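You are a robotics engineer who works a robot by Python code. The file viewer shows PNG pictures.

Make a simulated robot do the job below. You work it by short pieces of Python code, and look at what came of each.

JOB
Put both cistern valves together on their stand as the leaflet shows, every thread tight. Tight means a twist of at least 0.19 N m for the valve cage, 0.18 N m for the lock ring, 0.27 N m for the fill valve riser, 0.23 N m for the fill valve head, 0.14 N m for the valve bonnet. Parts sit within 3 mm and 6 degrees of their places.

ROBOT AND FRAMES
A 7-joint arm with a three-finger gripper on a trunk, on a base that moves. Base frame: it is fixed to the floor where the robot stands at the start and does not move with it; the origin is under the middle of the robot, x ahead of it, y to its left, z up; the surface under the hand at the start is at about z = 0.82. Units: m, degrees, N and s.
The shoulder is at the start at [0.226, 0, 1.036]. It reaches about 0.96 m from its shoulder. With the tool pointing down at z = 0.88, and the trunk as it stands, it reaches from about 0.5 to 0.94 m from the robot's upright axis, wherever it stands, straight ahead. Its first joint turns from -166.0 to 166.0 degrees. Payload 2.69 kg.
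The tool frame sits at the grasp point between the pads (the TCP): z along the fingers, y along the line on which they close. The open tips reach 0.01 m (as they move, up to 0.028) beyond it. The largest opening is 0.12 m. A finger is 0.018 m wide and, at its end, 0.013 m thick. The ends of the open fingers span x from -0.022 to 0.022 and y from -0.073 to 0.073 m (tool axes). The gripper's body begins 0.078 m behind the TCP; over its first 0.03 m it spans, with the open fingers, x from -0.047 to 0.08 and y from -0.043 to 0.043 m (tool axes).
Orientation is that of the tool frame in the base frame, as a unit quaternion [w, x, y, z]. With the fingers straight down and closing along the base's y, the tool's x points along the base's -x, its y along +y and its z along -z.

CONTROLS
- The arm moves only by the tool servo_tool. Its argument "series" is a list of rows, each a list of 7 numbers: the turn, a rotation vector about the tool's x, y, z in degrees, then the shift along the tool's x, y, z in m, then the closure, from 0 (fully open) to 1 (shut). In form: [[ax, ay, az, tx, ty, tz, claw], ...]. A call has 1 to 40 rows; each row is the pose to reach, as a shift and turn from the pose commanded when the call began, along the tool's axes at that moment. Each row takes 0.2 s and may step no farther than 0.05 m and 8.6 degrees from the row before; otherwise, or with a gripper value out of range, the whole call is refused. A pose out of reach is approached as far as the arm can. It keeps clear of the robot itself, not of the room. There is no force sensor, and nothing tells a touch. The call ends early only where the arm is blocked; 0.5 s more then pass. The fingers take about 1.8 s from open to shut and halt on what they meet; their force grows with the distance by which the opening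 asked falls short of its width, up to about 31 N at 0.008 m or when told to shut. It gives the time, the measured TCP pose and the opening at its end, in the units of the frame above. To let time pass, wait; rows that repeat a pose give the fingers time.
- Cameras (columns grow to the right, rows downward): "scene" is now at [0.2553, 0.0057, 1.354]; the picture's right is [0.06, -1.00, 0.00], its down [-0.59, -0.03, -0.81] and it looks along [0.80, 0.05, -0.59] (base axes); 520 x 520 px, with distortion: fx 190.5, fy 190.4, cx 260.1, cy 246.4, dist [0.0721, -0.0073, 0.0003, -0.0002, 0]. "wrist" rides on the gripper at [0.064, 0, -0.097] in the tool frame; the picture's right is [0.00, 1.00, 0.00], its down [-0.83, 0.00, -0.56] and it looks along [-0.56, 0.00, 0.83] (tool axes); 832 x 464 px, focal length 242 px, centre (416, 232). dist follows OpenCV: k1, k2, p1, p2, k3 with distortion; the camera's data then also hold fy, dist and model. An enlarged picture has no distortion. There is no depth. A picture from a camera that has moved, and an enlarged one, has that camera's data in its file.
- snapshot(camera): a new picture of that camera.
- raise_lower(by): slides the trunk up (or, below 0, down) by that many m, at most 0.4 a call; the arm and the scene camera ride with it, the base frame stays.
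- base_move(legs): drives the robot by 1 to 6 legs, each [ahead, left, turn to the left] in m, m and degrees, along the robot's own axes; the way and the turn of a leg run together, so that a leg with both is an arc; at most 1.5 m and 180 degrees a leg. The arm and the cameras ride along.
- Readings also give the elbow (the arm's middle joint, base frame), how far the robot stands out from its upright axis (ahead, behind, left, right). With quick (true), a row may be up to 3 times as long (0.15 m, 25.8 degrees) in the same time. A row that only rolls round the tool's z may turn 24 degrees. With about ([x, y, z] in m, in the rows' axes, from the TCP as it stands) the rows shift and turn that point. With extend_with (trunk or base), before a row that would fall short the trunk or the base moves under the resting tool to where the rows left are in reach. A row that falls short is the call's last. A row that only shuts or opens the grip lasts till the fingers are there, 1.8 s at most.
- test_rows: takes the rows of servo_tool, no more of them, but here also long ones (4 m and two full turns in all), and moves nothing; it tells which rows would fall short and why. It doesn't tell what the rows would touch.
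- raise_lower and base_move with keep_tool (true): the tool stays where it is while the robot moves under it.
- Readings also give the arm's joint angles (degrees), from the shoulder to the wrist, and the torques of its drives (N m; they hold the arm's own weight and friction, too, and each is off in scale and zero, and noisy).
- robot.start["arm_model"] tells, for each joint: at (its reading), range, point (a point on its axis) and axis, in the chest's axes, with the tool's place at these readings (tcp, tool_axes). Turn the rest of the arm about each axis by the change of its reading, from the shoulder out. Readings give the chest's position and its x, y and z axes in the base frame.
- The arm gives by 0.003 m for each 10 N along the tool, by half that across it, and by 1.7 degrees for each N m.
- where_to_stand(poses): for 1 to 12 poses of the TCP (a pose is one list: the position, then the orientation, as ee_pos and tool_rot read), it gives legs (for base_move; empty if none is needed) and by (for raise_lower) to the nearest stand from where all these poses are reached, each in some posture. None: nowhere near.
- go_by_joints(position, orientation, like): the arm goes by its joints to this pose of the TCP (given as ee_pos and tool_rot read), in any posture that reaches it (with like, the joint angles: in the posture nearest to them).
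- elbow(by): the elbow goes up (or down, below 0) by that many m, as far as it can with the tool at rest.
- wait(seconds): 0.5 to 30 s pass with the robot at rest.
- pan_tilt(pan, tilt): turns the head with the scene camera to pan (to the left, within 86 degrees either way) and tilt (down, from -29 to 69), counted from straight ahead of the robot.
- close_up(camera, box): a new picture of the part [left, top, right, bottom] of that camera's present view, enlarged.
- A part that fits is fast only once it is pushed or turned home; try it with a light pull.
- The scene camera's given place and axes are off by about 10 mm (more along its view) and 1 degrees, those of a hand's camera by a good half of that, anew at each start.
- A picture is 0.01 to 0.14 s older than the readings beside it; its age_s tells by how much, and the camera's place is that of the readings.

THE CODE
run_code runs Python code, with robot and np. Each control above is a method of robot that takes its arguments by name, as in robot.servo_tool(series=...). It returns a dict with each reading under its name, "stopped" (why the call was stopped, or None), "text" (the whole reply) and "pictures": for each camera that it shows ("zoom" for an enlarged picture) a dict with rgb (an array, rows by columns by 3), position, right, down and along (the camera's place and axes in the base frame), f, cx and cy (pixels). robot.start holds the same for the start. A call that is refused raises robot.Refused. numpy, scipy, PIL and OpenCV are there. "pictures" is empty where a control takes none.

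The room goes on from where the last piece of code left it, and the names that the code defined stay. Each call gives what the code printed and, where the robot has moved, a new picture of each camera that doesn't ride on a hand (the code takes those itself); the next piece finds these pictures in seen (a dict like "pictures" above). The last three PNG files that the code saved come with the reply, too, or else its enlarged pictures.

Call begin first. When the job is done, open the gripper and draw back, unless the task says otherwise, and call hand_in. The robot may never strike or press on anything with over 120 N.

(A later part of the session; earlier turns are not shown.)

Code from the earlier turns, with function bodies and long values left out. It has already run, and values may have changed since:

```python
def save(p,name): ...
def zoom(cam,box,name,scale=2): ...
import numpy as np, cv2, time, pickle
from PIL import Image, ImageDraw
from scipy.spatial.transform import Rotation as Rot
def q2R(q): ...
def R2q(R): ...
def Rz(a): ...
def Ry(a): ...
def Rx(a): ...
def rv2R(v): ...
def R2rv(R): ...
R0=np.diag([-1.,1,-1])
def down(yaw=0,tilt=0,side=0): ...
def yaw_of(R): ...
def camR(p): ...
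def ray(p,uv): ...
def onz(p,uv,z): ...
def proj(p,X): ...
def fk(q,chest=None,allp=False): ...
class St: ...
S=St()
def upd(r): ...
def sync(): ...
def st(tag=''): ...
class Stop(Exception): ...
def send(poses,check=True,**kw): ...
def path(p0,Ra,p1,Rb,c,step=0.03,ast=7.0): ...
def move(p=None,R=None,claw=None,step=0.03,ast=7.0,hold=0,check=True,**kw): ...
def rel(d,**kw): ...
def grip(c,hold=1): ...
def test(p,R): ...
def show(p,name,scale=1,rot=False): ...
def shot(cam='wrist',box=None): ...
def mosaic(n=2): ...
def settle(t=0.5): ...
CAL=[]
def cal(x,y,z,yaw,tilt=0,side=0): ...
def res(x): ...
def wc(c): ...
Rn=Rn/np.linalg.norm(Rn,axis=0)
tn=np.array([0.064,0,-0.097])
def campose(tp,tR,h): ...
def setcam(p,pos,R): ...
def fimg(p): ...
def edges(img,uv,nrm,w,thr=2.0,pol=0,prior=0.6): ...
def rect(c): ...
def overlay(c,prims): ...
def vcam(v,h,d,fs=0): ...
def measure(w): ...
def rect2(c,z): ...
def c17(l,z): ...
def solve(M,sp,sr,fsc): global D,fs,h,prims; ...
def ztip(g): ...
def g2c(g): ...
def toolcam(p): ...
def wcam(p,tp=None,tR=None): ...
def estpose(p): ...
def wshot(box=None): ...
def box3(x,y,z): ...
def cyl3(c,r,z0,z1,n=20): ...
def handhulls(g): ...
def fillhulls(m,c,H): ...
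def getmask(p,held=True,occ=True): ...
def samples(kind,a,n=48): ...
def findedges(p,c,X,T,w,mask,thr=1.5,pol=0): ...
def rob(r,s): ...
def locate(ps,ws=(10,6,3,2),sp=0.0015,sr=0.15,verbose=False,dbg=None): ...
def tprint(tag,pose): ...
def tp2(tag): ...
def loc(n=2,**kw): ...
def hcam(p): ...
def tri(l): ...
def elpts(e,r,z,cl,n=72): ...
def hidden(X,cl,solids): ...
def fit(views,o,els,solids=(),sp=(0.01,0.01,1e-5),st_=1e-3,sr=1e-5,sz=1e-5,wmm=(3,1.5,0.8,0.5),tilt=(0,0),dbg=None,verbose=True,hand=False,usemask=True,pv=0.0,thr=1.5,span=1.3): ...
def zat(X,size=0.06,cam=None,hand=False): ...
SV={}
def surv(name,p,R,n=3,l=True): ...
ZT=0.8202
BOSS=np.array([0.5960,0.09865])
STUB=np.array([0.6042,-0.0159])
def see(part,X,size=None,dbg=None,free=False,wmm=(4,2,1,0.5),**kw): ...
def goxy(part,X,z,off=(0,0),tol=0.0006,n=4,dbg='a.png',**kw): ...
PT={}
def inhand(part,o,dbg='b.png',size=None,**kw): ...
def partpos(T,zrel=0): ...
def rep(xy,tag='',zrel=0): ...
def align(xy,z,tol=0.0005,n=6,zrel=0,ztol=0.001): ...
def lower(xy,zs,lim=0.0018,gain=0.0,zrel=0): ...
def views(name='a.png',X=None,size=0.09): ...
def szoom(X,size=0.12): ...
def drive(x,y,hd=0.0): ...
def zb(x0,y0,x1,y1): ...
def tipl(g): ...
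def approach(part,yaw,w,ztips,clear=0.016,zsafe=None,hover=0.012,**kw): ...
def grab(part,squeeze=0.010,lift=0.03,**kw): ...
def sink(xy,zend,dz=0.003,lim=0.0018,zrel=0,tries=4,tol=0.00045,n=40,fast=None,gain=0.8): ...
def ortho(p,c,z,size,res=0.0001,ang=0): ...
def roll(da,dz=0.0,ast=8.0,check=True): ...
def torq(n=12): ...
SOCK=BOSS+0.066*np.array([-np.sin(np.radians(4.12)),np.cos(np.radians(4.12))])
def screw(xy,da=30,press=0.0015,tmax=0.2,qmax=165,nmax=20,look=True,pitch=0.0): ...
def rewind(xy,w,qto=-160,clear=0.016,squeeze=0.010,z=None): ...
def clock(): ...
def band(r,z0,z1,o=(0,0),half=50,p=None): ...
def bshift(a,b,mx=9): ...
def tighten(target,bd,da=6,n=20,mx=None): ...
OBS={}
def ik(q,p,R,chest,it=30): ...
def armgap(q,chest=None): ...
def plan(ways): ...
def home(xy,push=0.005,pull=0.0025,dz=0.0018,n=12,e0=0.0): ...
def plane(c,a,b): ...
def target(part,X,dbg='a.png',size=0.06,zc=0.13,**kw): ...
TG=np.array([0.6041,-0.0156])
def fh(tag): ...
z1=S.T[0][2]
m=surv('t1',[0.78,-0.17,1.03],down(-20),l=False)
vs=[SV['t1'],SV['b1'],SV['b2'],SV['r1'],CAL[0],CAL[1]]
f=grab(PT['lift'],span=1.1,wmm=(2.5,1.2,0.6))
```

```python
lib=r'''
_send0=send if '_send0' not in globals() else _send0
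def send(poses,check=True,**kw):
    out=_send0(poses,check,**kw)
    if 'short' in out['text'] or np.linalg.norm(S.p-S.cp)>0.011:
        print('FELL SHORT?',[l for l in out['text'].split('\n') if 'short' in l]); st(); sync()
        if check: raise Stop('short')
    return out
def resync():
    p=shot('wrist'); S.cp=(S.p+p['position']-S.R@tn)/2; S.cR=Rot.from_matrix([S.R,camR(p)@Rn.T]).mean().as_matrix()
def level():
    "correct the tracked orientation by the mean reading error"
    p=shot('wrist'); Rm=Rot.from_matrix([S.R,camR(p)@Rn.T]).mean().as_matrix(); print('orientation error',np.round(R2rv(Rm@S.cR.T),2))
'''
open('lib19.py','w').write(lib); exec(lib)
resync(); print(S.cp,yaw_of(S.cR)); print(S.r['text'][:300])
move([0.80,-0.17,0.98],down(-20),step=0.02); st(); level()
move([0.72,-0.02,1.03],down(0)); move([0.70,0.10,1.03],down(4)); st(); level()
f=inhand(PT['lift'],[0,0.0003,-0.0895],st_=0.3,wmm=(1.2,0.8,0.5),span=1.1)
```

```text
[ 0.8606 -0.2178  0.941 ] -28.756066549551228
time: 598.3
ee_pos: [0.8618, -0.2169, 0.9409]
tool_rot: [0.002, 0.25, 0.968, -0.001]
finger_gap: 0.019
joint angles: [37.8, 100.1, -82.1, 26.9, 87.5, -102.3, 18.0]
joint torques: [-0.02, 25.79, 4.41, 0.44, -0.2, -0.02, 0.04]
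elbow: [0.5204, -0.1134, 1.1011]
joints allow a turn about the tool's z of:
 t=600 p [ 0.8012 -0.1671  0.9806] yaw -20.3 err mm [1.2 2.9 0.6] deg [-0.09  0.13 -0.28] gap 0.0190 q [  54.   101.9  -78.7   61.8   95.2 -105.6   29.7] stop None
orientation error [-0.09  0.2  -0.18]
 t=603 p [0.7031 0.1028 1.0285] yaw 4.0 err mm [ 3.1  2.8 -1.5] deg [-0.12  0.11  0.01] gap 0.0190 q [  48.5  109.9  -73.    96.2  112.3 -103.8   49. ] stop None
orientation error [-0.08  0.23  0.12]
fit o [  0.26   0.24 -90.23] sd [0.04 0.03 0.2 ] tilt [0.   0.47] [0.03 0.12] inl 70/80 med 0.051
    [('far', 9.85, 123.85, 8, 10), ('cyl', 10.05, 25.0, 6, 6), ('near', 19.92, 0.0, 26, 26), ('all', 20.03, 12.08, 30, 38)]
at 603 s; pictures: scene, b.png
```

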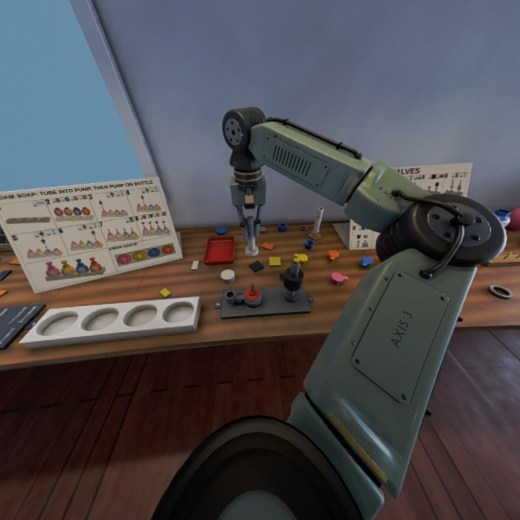

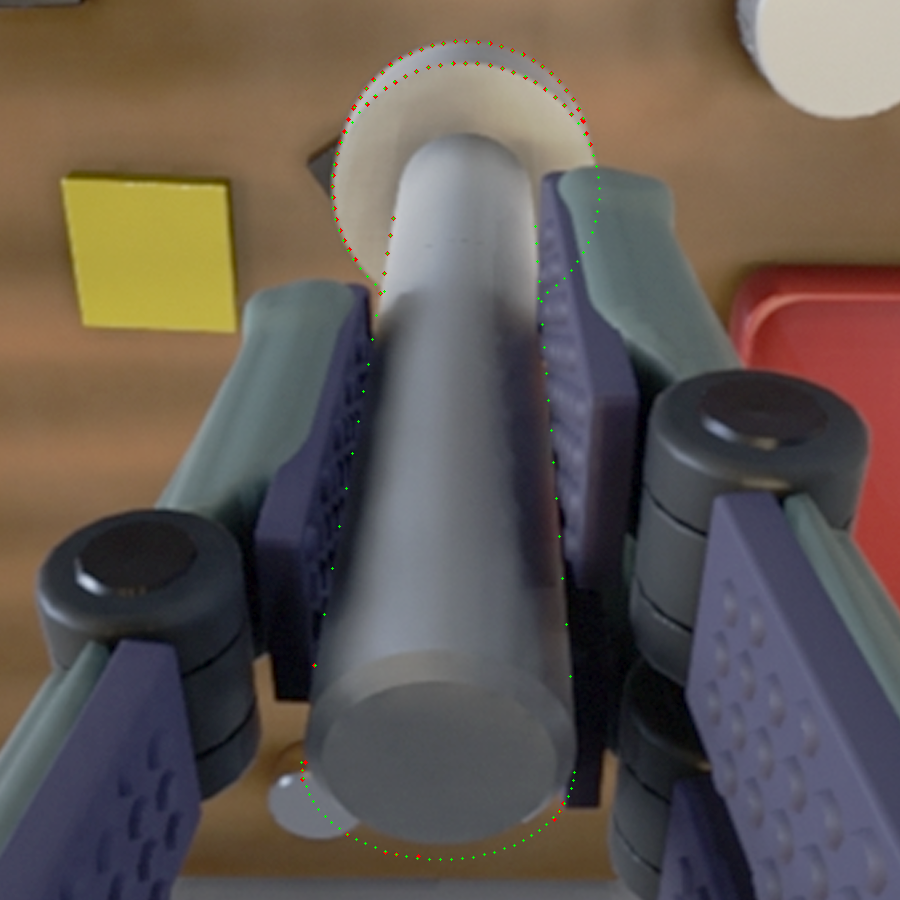

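```python
f=inhand(dict(els=PT['lift']['els'][1:],solids=PT['lift']['solids']),[0,0.0003,-0.09],st_=1e-3,wmm=(1.2,0.8,0.5),span=1.1,sp=(0.003,0.003,0.0004))
S.held=[cyl3(S.ho,0.021,S.ho[2],S.ho[2]+0.013)@R0,cyl3(S.ho,0.011,S.ho[2],S.ho[2]+0.125)@R0]
move([BOSS[0],BOSS[1],1.03]); align(BOSS,0.917,tol=0.0006)
ok=sink(BOSS,0.8672,dz=0.0025,fast=(0.902,0.005)); views('c.png',X=np.r_[BOSS,0.885],size=0.11)
```

```text
fit o [  0.39   0.26 -90.34] sd [0.08 0.03 0.3 ] tilt [0. 0.] [0. 0.] inl 62/70 med 0.079
    [('cyl', 10.05, 25.0, 5, 5), ('near', 19.92, 0.0, 26, 26), ('all', 20.03, 12.08, 31, 39)]
align part off mm [4.54 2.9 ] z 939.00 lean [ 0.1  -0.11] | true-cmd [ 4.3  2.5 -0.7] tau [13.87  7.77 -5.39 -0.01] gap 0.019 inl 75/84 [0.41 0.55 0.2 ]
align part off mm [-0.36 -0.86] z 917.30 lean [ 0.29 -0.04] | true-cmd [ 4.3  1.7 -0.4] tau [13.1   8.12 -4.43 -0.03] gap 0.019 inl 61/84 [0.27 0.49 0.18]
align part off mm [-0.83  0.28] z 916.78 lean [0.25 0.02] | true-cmd [ 3.4  2.1 -0.9] tau [13.95  8.21 -4.54 -0.04] gap 0.019 inl 64/84 [0.26 0.52 0.19]
align part off mm [-0.52  0.15] z 917.65 lean [ 0.27 -0.07] | true-cmd [ 3.  2. -0.] tau [13.94  8.3  -4.94 -0.03] gap 0.019 inl 66/84 [0.25 0.47 0.18]
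to 915.1 part off mm [0.45 0.37] z 915.59 lean [0.29 0.01] | true-cmd [3.6 2.4 0.4] tau [13.35  8.67 -4.11  0.07] gap 0.019 inl 60/83 [0.27 0.52 0.19]
to 912.6 part off mm [-0.35  0.35] z 913.54 lean [ 0.24 -0.05] | true-cmd [2.8 2.3 0.9] tau [12.9   8.17 -4.6   0.08] gap 0.019 inl 63/85 [0.25 0.49 0.18]
to 910.1 part off mm [-0.53  0.45] z 911.41 lean [ 0.23 -0.  ] | true-cmd [2.6 2.4 1.3] tau [13.27  7.81 -4.07 -0.11] gap 0.019 inl 70/86 [0.22 0.45 0.17]
to 907.6 part off mm [0.77 0.44] z 908.76 lean [ 0.23 -0.01] | true-cmd [3.4 2.4 1.1] tau [12.97  7.21 -3.76  0.04] gap 0.019 inl 68/83 [0.23 0.49 0.18]
to 905.1 part off mm [0.24 0.47] z 905.63 lean [ 0.29 -0.02] | true-cmd [3.6 2.4 0.5] tau [13.49  9.05 -4.66  0.02] gap 0.019 inl 67/80 [0.23 0.51 0.19]
to 902.6 part off mm [ 0.6  -0.53] z 903.72 lean [ 0.31 -0.13] | true-cmd [4.  1.6 1.1] tau [13.36  7.49 -4.49 -0.04] gap 0.019 inl 66/80 [0.24 0.51 0.18]
to 900.1 part off mm [-0.35  0.37] z 900.79 lean [ 0.17 -0.2 ] | true-cmd [3.3 2.  0.6] tau [14.02  7.86 -4.9   0.  ] gap 0.019 inl 67/79 [0.22 0.5  0.19]
to 895.1 part off mm [-0.38 -0.55] z 894.94 lean [-0.03 -0.27] | true-cmd [ 3.   1.  -0.2] tau [13.54  7.5  -4.46 -0.08] gap 0.019 inl 78/81 [0.21 0.48 0.17]
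to 890.1 part off mm [-0.31 -0.42] z 890.08 lean [ 0.06 -0.1 ] | true-cmd [ 3.2  0.9 -0.1] tau [13.68  8.17 -4.29  0.04] gap 0.019 inl 81/82 [0.19 0.47 0.17]
to 885.1 part off mm [-0.09 -0.6 ] z 884.62 lean [ 0.13 -0.09] | true-cmd [ 3.5  0.8 -0.5] tau [13.64  8.37 -4.03  0.05] gap 0.019 inl 78/79 [0.2  0.46 0.17]
to 880.1 part off mm [-0.79 -0.24] z 879.82 lean [ 0.07 -0.07] | true-cmd [ 2.7  0.7 -0.3] tau [13.41  7.46 -3.98 -0.1 ] gap 0.019 inl 79/79 [0.17 0.45 0.17]
to 875.1 part off mm [-0.73 -0.26] z 874.12 lean [ 0.13 -0.05] | true-cmd [ 2.2  0.7 -1. ] tau [13.04  7.99 -3.87 -0.02] gap 0.019 inl 76/77 [0.18 0.44 0.17]
to 870.1 part off mm [ 0.21 -0.36] z 868.98 lean [ 0.17 -0.06] | true-cmd [ 2.7  0.6 -1.2] tau [13.62  7.95 -4.35 -0.02] gap 0.019 inl 77/78 [0.16 0.43 0.17]
to 867.2 part off mm [0.38 0.08] z 868.80 lean [0.11 0.09] | true-cmd [2.7 1.2 1.6] tau [11.55  5.76 -3.11  0.02] gap 0.019 inl 77/79 [0.16 0.42 0.17]
at 615 s; pictures: scene, b.png, c.png
```

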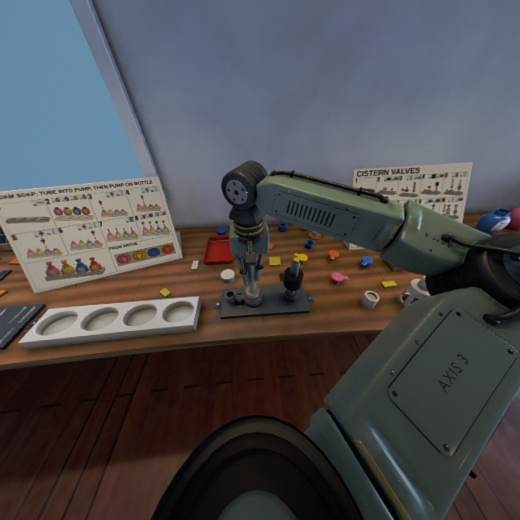

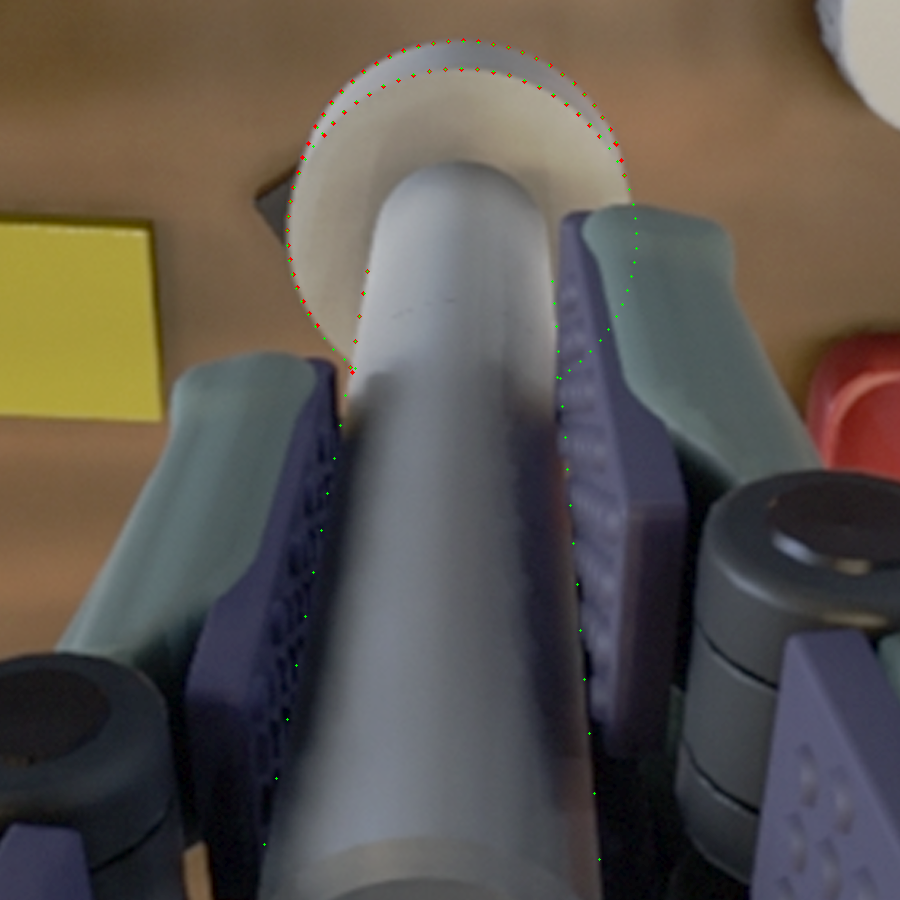

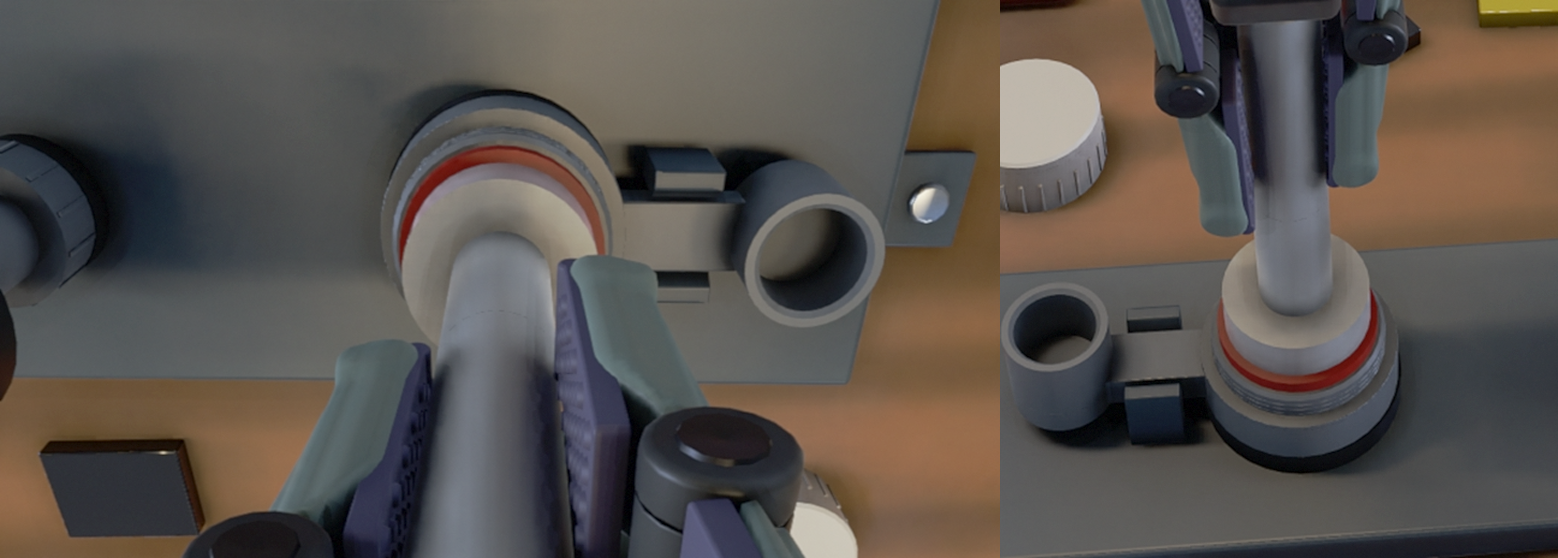

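```python
home(BOSS,push=0.006,pull=0.003,e0=-0.0004); views('c.png',X=np.r_[BOSS,0.875],size=0.08)
```

```text
push part off mm [ 0.42 -0.  ] z 868.86 lean [0.09 0.04] | true-cmd [2.7 1.1 3.5] tau [11.64  4.87 -1.97 -0.12] gap 0.019 inl 77/77 [0.16 0.43 0.17]
push part off mm [0.51 0.08] z 868.79 lean [-0.02 -0.02] | true-cmd [2.7 1.1 5.2] tau [10.63  3.27 -1.7   0.02] gap 0.019 inl 77/78 [0.16 0.43 0.17]
pull part off mm [0.32 0.34] z 871.28 lean [ 0.13 -0.01] | true-cmd [ 2.7  1.3 -0.9] tau [14.27  8.66 -3.81 -0.02] gap 0.019 inl 77/79 [0.17 0.43 0.17]
loose
rest part off mm [-0.19  0.25] z 868.83 lean [ 0.05 -0.03] | true-cmd [2.1 1.2 0.3] tau [12.72  7.58 -3.33 -0.01] gap 0.019 inl 76/80 [0.16 0.43 0.17]
at 618 s; pictures: scene, c.png
```

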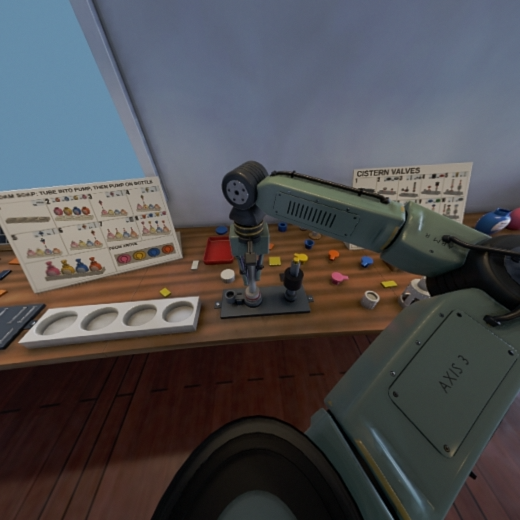

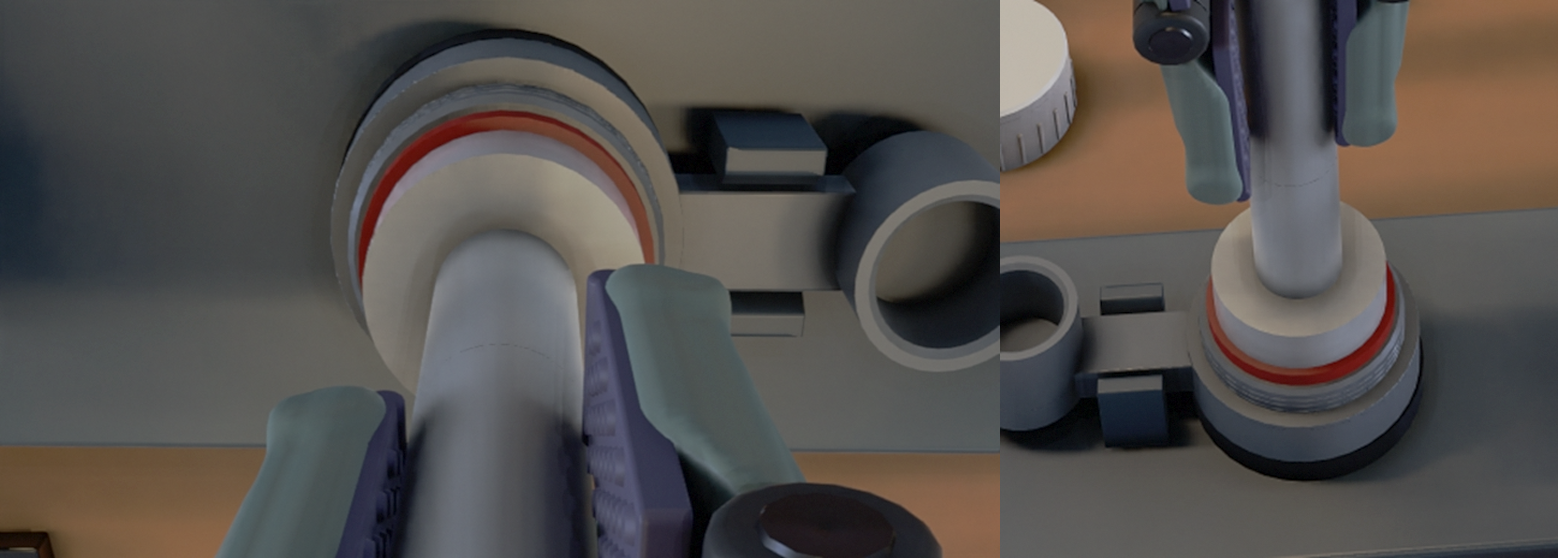

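```python
z=S.cp[2]; s0=szoom(np.r_[BOSS,0.872],0.06); rel([0,0,0.008],step=0.004); rep(BOSS); s1=szoom(np.r_[BOSS,0.872],0.06)
move([S.cp[0],S.cp[1],z-0.001],step=0.003); rep(BOSS); move([S.cp[0],S.cp[1],z]); grip(g2c(0.04)); S.held=[]; s2=szoom(np.r_[BOSS,0.872],0.06)
show(np.hstack([s0['rgb'],s1['rgb'],s2['rgb']]),'c.png')
move([BOSS[0],BOSS[1],1.04],step=0.015); grip(0)
S.occ=[cyl3(BOSS,0.029,0.834,0.882),cyl3(BOSS,0.012,0.86,0.994),cyl3(SOCK,0.016,0.84,0.871),cyl3(STUB,0.018,0.834,0.902),cyl3(STUB,0.012,0.9,0.997),cyl3(STUB,0.027,0.90,0.944)]
OBS['flush']=(BOSS,0.03,0.995)
v1=surv('f1',[0.58,0.22,1.04],down(-70)); v2=surv('f2',[0.70,0.13,1.04],down(-150+360-180)) if False else surv('f2',[0.52,0.10,1.04],down(0))
f=fit([v1,v2],np.r_[BOSS,0.868],PT['lift']['els'],PT['lift']['solids'],sp=(0.001,0.001,0.002),st_=1.0,wmm=(2,1,0.5),dbg='a.png',span=1.1)
f=fit([v1,v2],np.r_[BOSS,0.8642],[('all',22.02,2.94)],[(19.9,4.5,16),(10,16,128)],sp=(0.001,0.001,0.002),wmm=(1,0.5),dbg='b.png')
```

```text
part off mm [-0.57  0.2 ] z 875.04 lean [ 0.03 -0.01] | true-cmd [ 1.7  1.2 -1.4] tau [13.33  8.78 -3.95 -0.06] gap 0.019 inl 76/78 [0.18 0.44 0.17]
 part off mm [-0.69  0.53] z 868.79 lean [ 0.13 -0.03] | true-cmd [1.7 1.5 1.3] tau [12.76  5.81 -2.55  0.05] gap 0.019 inl 75/78 [0.16 0.43 0.17]
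f1 {'n': 169, 'inl': 136, 'med': 0.21516705460683602, 'sd': array([0.19, 0.35, 0.29]), 'dx': array([ 0.73,  0.39, -0.4 ]), 'dr': array([-0.02, -0.05, -0.27])}
[ 42.2 115.7 -67.8 112.3 122.7 -99.  147.7] [0.4787, -0.1155, 1.2004]
f2 {'n': 143, 'inl': 134, 'med': 0.1708997425056412, 'sd': array([0.16, 0.39, 0.16]), 'dx': array([0.5 , 3.24, 0.77]), 'dr': array([-0.22,  0.12, -0.24])}
[  63.3  106.4  -54.   126.5  125.8 -106.5   73.8] [0.3986, -0.2152, 1.1514]
fit o [595.37 100.09 869.06] sd [0.02 0.03 0.03] tilt [-0.25 -0.13] [0.02 0.02] inl 237/315 med 0.119
    [('far', 9.85, 123.85, 62, 74), ('cyl', 10.05, 25.0, 56, 64), ('near', 19.92, 0.0, 42, 62), ('all', 20.03, 12.08, 77, 115)]
fit o [596.01  98.16 863.47] sd [0.04 0.05 0.16] tilt [0. 0.] [0. 0.] inl 27/66 med 0.291
    [('all', 22.02, 2.94, 27, 66)]
at 629 s; pictures: scene, c.png, a.png, b.png
```

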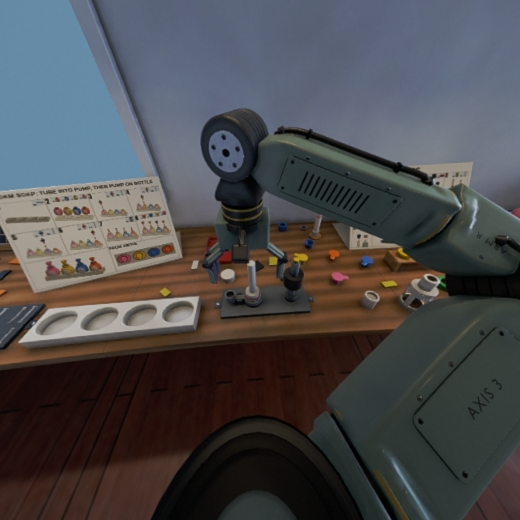

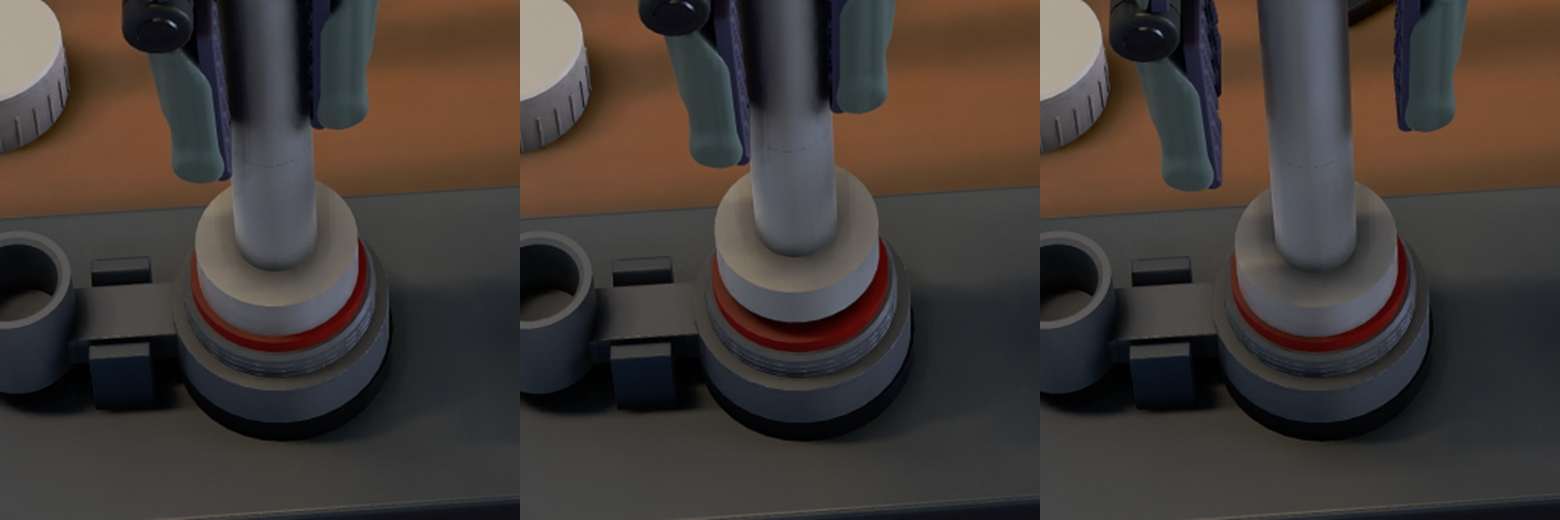

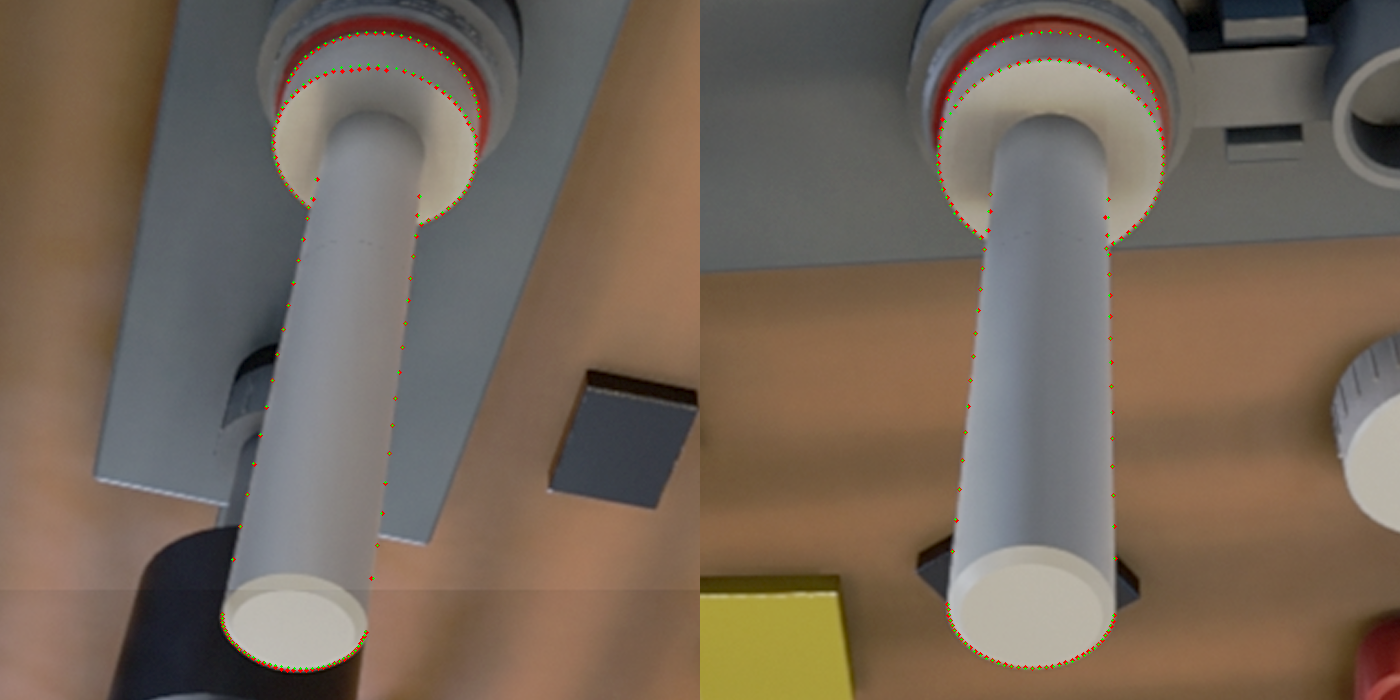

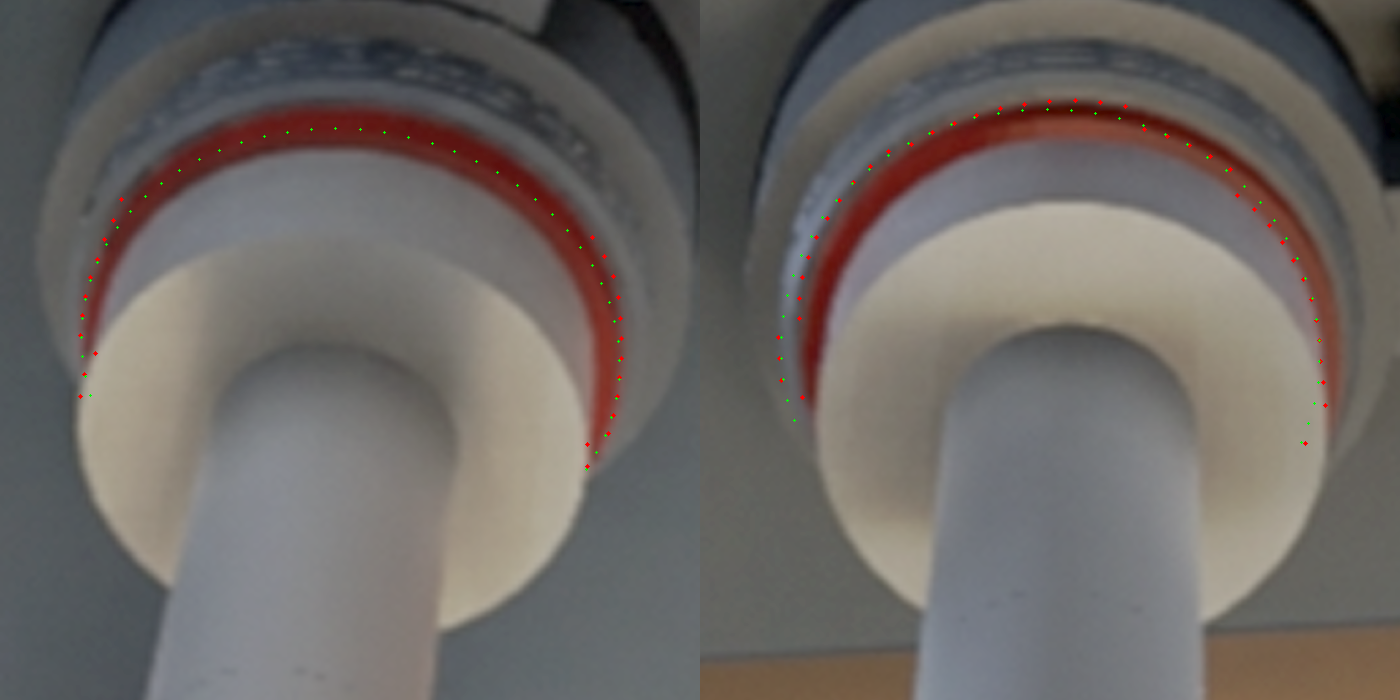

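```python
m=estpose(mosaic(2)); locate(m,verbose=True,dbg='x.png'); im=Image.open('x.png'); im.crop((700,300,2700,1500)).resize((1667,1000),Image.LANCZOS).save('a.png')
print(S.p,S.cp,m['position']-S.R@tn)
```

```text
locate {'n': 137, 'inl': 125, 'med': 0.1418328532567952, 'sd': array([0.25, 0.51, 0.23]), 'dx': array([1.06, 2.74, 0.88]), 'dr': array([-0.05,  0.16, -0.23])}
[0.5228 0.1003 1.0407] [0.52 0.1  1.04] [0.522  0.1013 1.0393]
at 629 s; pictures: a.png
```

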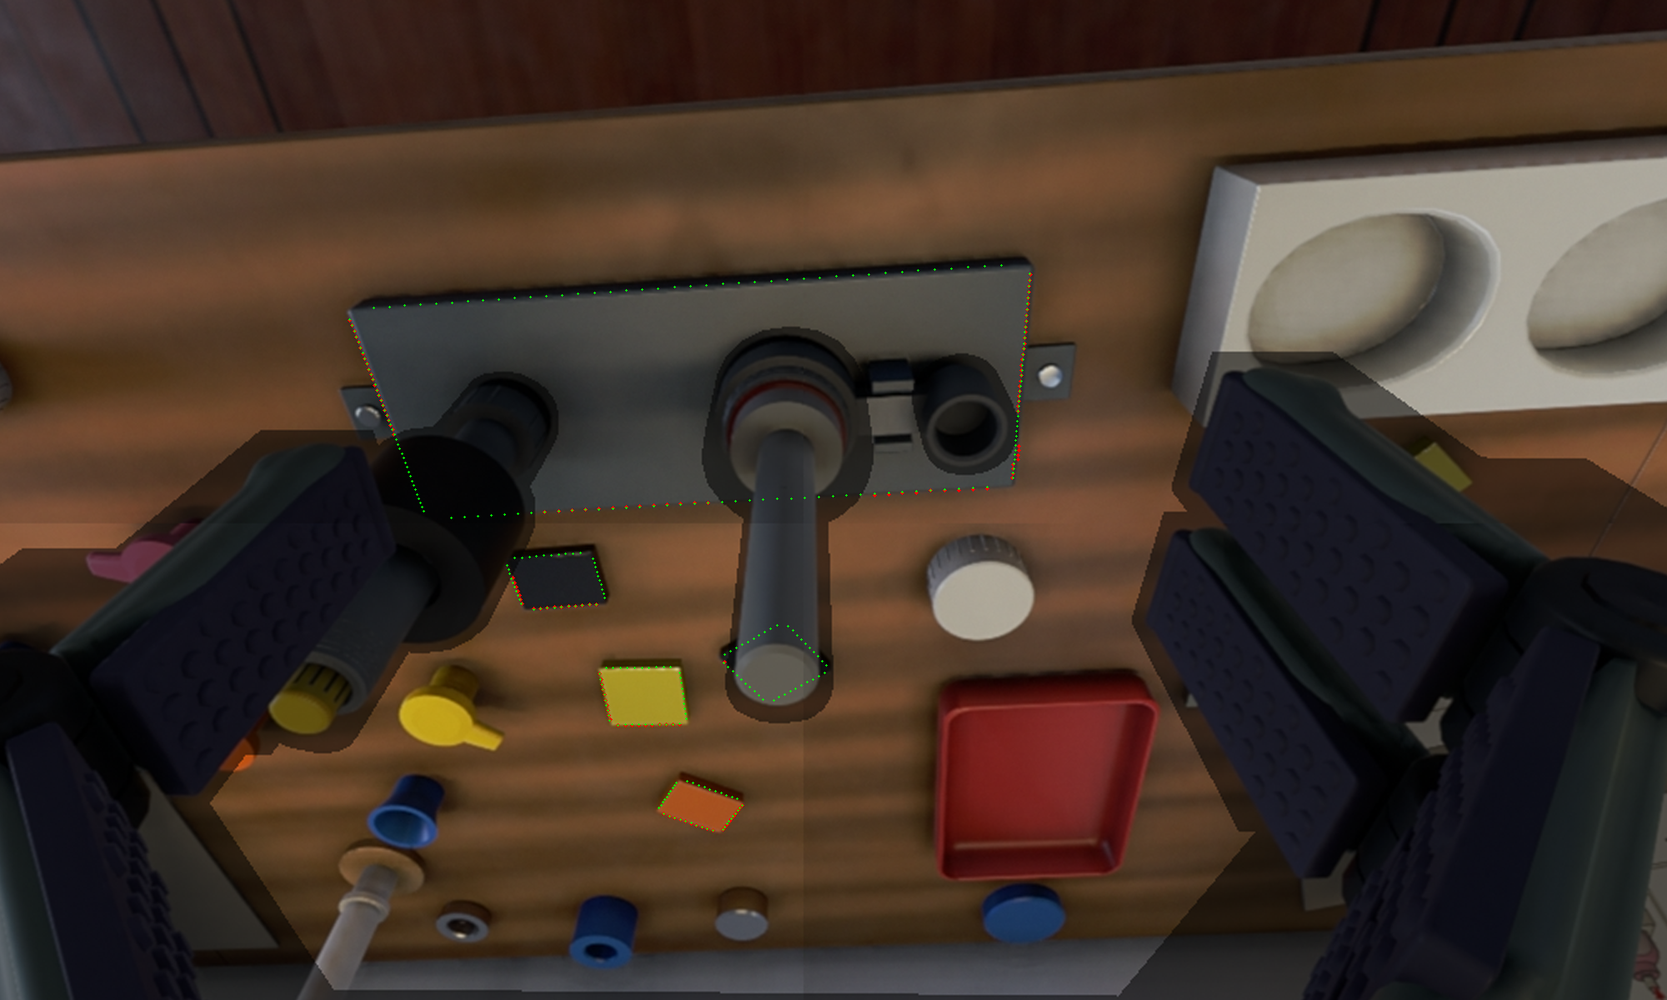

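```python
def loc(n=2,**kw):
    m=estpose(mosaic(n)); S.m=m; kw.setdefault('sr',0.03); S.T=locate(m,**kw); return S.T
move([BOSS[0]-0.002,BOSS[1]-0.001,1.04],down(4),claw=g2c(0.04)); move([BOSS[0]-0.002,BOSS[1]-0.001,0.959],step=0.015)
S.ho=np.array([0,0.0003,-0.09]); S.ht=np.zeros(2); align(BOSS,0.869,tol=0.0008,n=3); grip(g2c(0.008)); rep(BOSS); s0=szoom(np.r_[BOSS,0.872],0.06)
home(BOSS,push=0.0088,pull=0.003,dz=0.0025); s1=szoom(np.r_[BOSS,0.872],0.06); show(np.hstack([s0['rgb'],s1['rgb']]),'c.png',1.5)
```

```text
align part off mm [0.8  1.26] z 868.31 lean [-0.07 -0.04] | true-cmd [ 2.7  1.9 -0.7] tau [13.79  7.97 -3.05 -0.14] gap 0.0392 inl 71/72 [0.13 0.11 0.08]
align part off mm [-0.18  0.2 ] z 869.47 lean [-0.08 -0.07] | true-cmd [ 2.5  2.  -0.2] tau [13.71  7.87 -3.82 -0.02] gap 0.0392 inl 66/70 [0.14 0.11 0.08]
 part off mm [-0.22  0.2 ] z 869.48 lean [-0.09 -0.07] | true-cmd [ 2.5  2.1 -0.2] tau [13.69  8.49 -3.54  0.04] gap 0.0188 inl 77/78 [0.12 0.11 0.07]
push part off mm [-0.18  0.02] z 869.51 lean [-0.14  0.04] | true-cmd [2.4 2.  2.3] tau [11.98  5.91 -2.89 -0.07] gap 0.0188 inl 76/77 [0.12 0.11 0.07]
push part off mm [-0.12  0.3 ] z 869.31 lean [-0.28  0.05] | true-cmd [2.3 2.3 4.6] tau [12.31  3.98 -2.07 -0.06] gap 0.0188 inl 77/77 [0.12 0.11 0.08]
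push part off mm [-0.08  0.53] z 869.21 lean [-0.25 -0.02] | true-cmd [2.4 2.5 7. ] tau [11.84  1.45 -1.21  0.09] gap 0.0188 inl 75/79 [0.12 0.11 0.08]
push part off mm [-0.07  0.46] z 869.29 lean [-0.25 -0.09] | true-cmd [2.4 2.3 8.9] tau [10.44  1.04 -0.76 -0.05] gap 0.0188 inl 76/78 [0.12 0.11 0.08]
pull part off mm [-0.08 -0.26] z 871.74 lean [0.1  0.03] | true-cmd [ 2.9  1.7 -0.5] tau [13.98  7.64 -3.82  0.08] gap 0.0188 inl 76/79 [0.12 0.11 0.07]
loose
rest part off mm [-0.15 -0.17] z 869.29 lean [-0.07 -0.07] | true-cmd [2.6 1.7 0.7] tau [13.3   7.39 -3.62 -0.11] gap 0.0188 inl 79/82 [0.12 0.11 0.07]
at 638 s; pictures: scene, c.png
```

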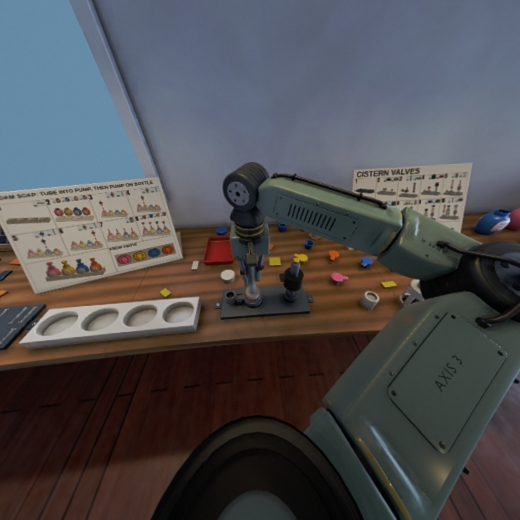

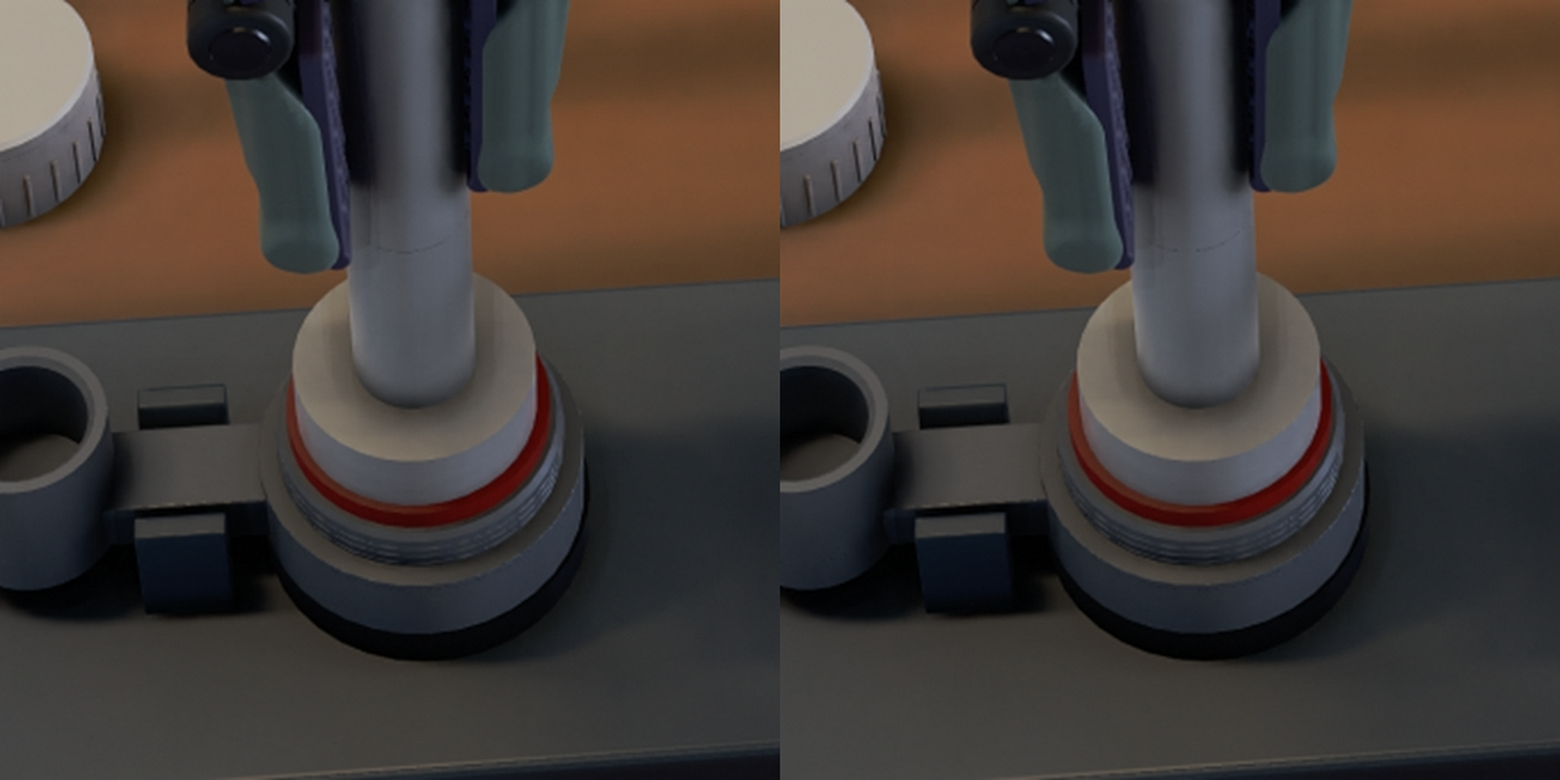

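```python
import glob
import re
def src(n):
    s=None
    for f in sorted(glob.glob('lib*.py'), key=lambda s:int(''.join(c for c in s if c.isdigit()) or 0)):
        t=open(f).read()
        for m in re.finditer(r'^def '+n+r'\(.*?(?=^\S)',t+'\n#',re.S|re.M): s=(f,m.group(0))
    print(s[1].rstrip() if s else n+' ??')
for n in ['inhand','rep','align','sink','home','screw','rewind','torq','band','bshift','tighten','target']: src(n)
```

```text
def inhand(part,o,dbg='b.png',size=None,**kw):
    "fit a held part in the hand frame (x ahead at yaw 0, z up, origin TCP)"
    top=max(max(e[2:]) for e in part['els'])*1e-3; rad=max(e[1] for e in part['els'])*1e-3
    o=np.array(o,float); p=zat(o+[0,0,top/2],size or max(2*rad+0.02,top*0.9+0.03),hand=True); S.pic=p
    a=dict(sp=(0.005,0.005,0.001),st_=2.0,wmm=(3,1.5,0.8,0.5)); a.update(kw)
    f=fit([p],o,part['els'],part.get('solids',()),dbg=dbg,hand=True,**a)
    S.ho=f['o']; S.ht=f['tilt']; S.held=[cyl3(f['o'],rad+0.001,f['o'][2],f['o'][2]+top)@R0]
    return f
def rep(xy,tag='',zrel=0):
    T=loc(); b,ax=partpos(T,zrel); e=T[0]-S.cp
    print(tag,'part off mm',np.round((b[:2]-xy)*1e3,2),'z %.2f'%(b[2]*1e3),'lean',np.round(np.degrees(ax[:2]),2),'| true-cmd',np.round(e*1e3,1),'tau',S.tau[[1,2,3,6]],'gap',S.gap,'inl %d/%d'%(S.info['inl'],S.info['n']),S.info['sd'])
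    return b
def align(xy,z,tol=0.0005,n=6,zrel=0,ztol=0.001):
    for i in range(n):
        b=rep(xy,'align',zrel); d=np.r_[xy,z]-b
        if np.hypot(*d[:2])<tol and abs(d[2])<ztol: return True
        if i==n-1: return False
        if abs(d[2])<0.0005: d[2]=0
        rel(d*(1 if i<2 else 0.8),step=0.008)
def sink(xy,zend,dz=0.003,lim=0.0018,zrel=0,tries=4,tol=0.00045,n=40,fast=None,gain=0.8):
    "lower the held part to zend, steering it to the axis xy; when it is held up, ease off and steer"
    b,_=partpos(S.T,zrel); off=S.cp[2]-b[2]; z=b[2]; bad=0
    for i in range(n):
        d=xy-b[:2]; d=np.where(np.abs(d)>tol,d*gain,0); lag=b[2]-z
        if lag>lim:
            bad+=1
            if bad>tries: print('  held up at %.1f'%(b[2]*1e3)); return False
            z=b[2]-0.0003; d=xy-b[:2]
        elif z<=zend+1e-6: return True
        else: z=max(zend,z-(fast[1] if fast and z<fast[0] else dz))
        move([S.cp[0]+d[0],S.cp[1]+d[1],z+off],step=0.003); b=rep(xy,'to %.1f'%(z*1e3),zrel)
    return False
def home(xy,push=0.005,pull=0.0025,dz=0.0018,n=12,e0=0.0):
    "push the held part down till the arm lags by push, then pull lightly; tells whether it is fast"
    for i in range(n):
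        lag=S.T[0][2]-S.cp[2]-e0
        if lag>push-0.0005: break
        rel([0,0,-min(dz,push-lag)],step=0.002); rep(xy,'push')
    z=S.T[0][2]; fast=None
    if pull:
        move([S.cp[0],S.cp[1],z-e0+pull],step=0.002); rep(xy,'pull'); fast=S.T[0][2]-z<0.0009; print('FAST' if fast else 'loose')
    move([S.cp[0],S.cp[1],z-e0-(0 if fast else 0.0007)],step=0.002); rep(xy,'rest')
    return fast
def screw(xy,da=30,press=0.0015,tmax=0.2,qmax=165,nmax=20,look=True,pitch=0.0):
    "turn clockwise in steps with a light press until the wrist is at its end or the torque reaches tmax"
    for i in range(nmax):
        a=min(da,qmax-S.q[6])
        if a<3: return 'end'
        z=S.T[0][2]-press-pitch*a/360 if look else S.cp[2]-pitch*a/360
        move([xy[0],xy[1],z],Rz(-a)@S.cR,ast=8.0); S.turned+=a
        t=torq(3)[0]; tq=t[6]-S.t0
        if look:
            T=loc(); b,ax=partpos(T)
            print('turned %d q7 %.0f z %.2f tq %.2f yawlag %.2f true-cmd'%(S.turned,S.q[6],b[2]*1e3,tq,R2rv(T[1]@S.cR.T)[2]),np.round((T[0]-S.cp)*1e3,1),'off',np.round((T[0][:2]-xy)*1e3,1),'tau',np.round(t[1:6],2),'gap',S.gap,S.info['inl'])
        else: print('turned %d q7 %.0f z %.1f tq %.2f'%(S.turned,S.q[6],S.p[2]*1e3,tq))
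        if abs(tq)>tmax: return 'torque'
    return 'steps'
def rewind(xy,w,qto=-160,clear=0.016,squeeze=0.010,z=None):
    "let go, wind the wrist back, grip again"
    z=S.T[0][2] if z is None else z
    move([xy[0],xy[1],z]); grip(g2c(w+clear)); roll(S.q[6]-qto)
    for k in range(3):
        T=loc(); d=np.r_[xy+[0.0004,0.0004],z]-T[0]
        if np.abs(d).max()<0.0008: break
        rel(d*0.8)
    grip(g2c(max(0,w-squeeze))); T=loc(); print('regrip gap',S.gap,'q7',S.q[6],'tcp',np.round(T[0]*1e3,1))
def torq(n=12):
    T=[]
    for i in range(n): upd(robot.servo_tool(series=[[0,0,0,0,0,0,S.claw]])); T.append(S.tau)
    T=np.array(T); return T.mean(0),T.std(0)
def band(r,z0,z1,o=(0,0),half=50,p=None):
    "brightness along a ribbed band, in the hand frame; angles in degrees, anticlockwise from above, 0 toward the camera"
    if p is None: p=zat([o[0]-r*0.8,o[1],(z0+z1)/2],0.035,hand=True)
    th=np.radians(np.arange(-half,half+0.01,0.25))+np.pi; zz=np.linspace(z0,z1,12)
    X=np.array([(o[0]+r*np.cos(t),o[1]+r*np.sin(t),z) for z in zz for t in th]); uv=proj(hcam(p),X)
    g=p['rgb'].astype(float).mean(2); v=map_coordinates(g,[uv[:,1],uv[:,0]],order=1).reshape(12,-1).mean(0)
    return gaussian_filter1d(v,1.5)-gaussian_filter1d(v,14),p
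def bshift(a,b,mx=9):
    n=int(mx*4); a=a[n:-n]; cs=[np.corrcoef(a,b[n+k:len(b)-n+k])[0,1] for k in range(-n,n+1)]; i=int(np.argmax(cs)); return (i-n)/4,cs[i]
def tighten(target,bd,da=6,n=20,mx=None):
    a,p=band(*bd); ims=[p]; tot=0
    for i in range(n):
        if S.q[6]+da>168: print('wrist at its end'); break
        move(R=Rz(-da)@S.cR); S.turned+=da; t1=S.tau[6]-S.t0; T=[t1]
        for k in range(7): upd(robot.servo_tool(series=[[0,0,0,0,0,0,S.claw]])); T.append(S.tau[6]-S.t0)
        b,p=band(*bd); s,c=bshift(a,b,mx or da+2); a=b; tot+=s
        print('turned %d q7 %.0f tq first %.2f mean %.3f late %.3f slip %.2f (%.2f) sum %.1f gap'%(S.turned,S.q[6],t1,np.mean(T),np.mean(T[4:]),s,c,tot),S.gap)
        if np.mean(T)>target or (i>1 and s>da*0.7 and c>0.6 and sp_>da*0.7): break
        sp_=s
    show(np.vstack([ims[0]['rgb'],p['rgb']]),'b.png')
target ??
at 638 s; pictures: none, as the robot has not moved
```

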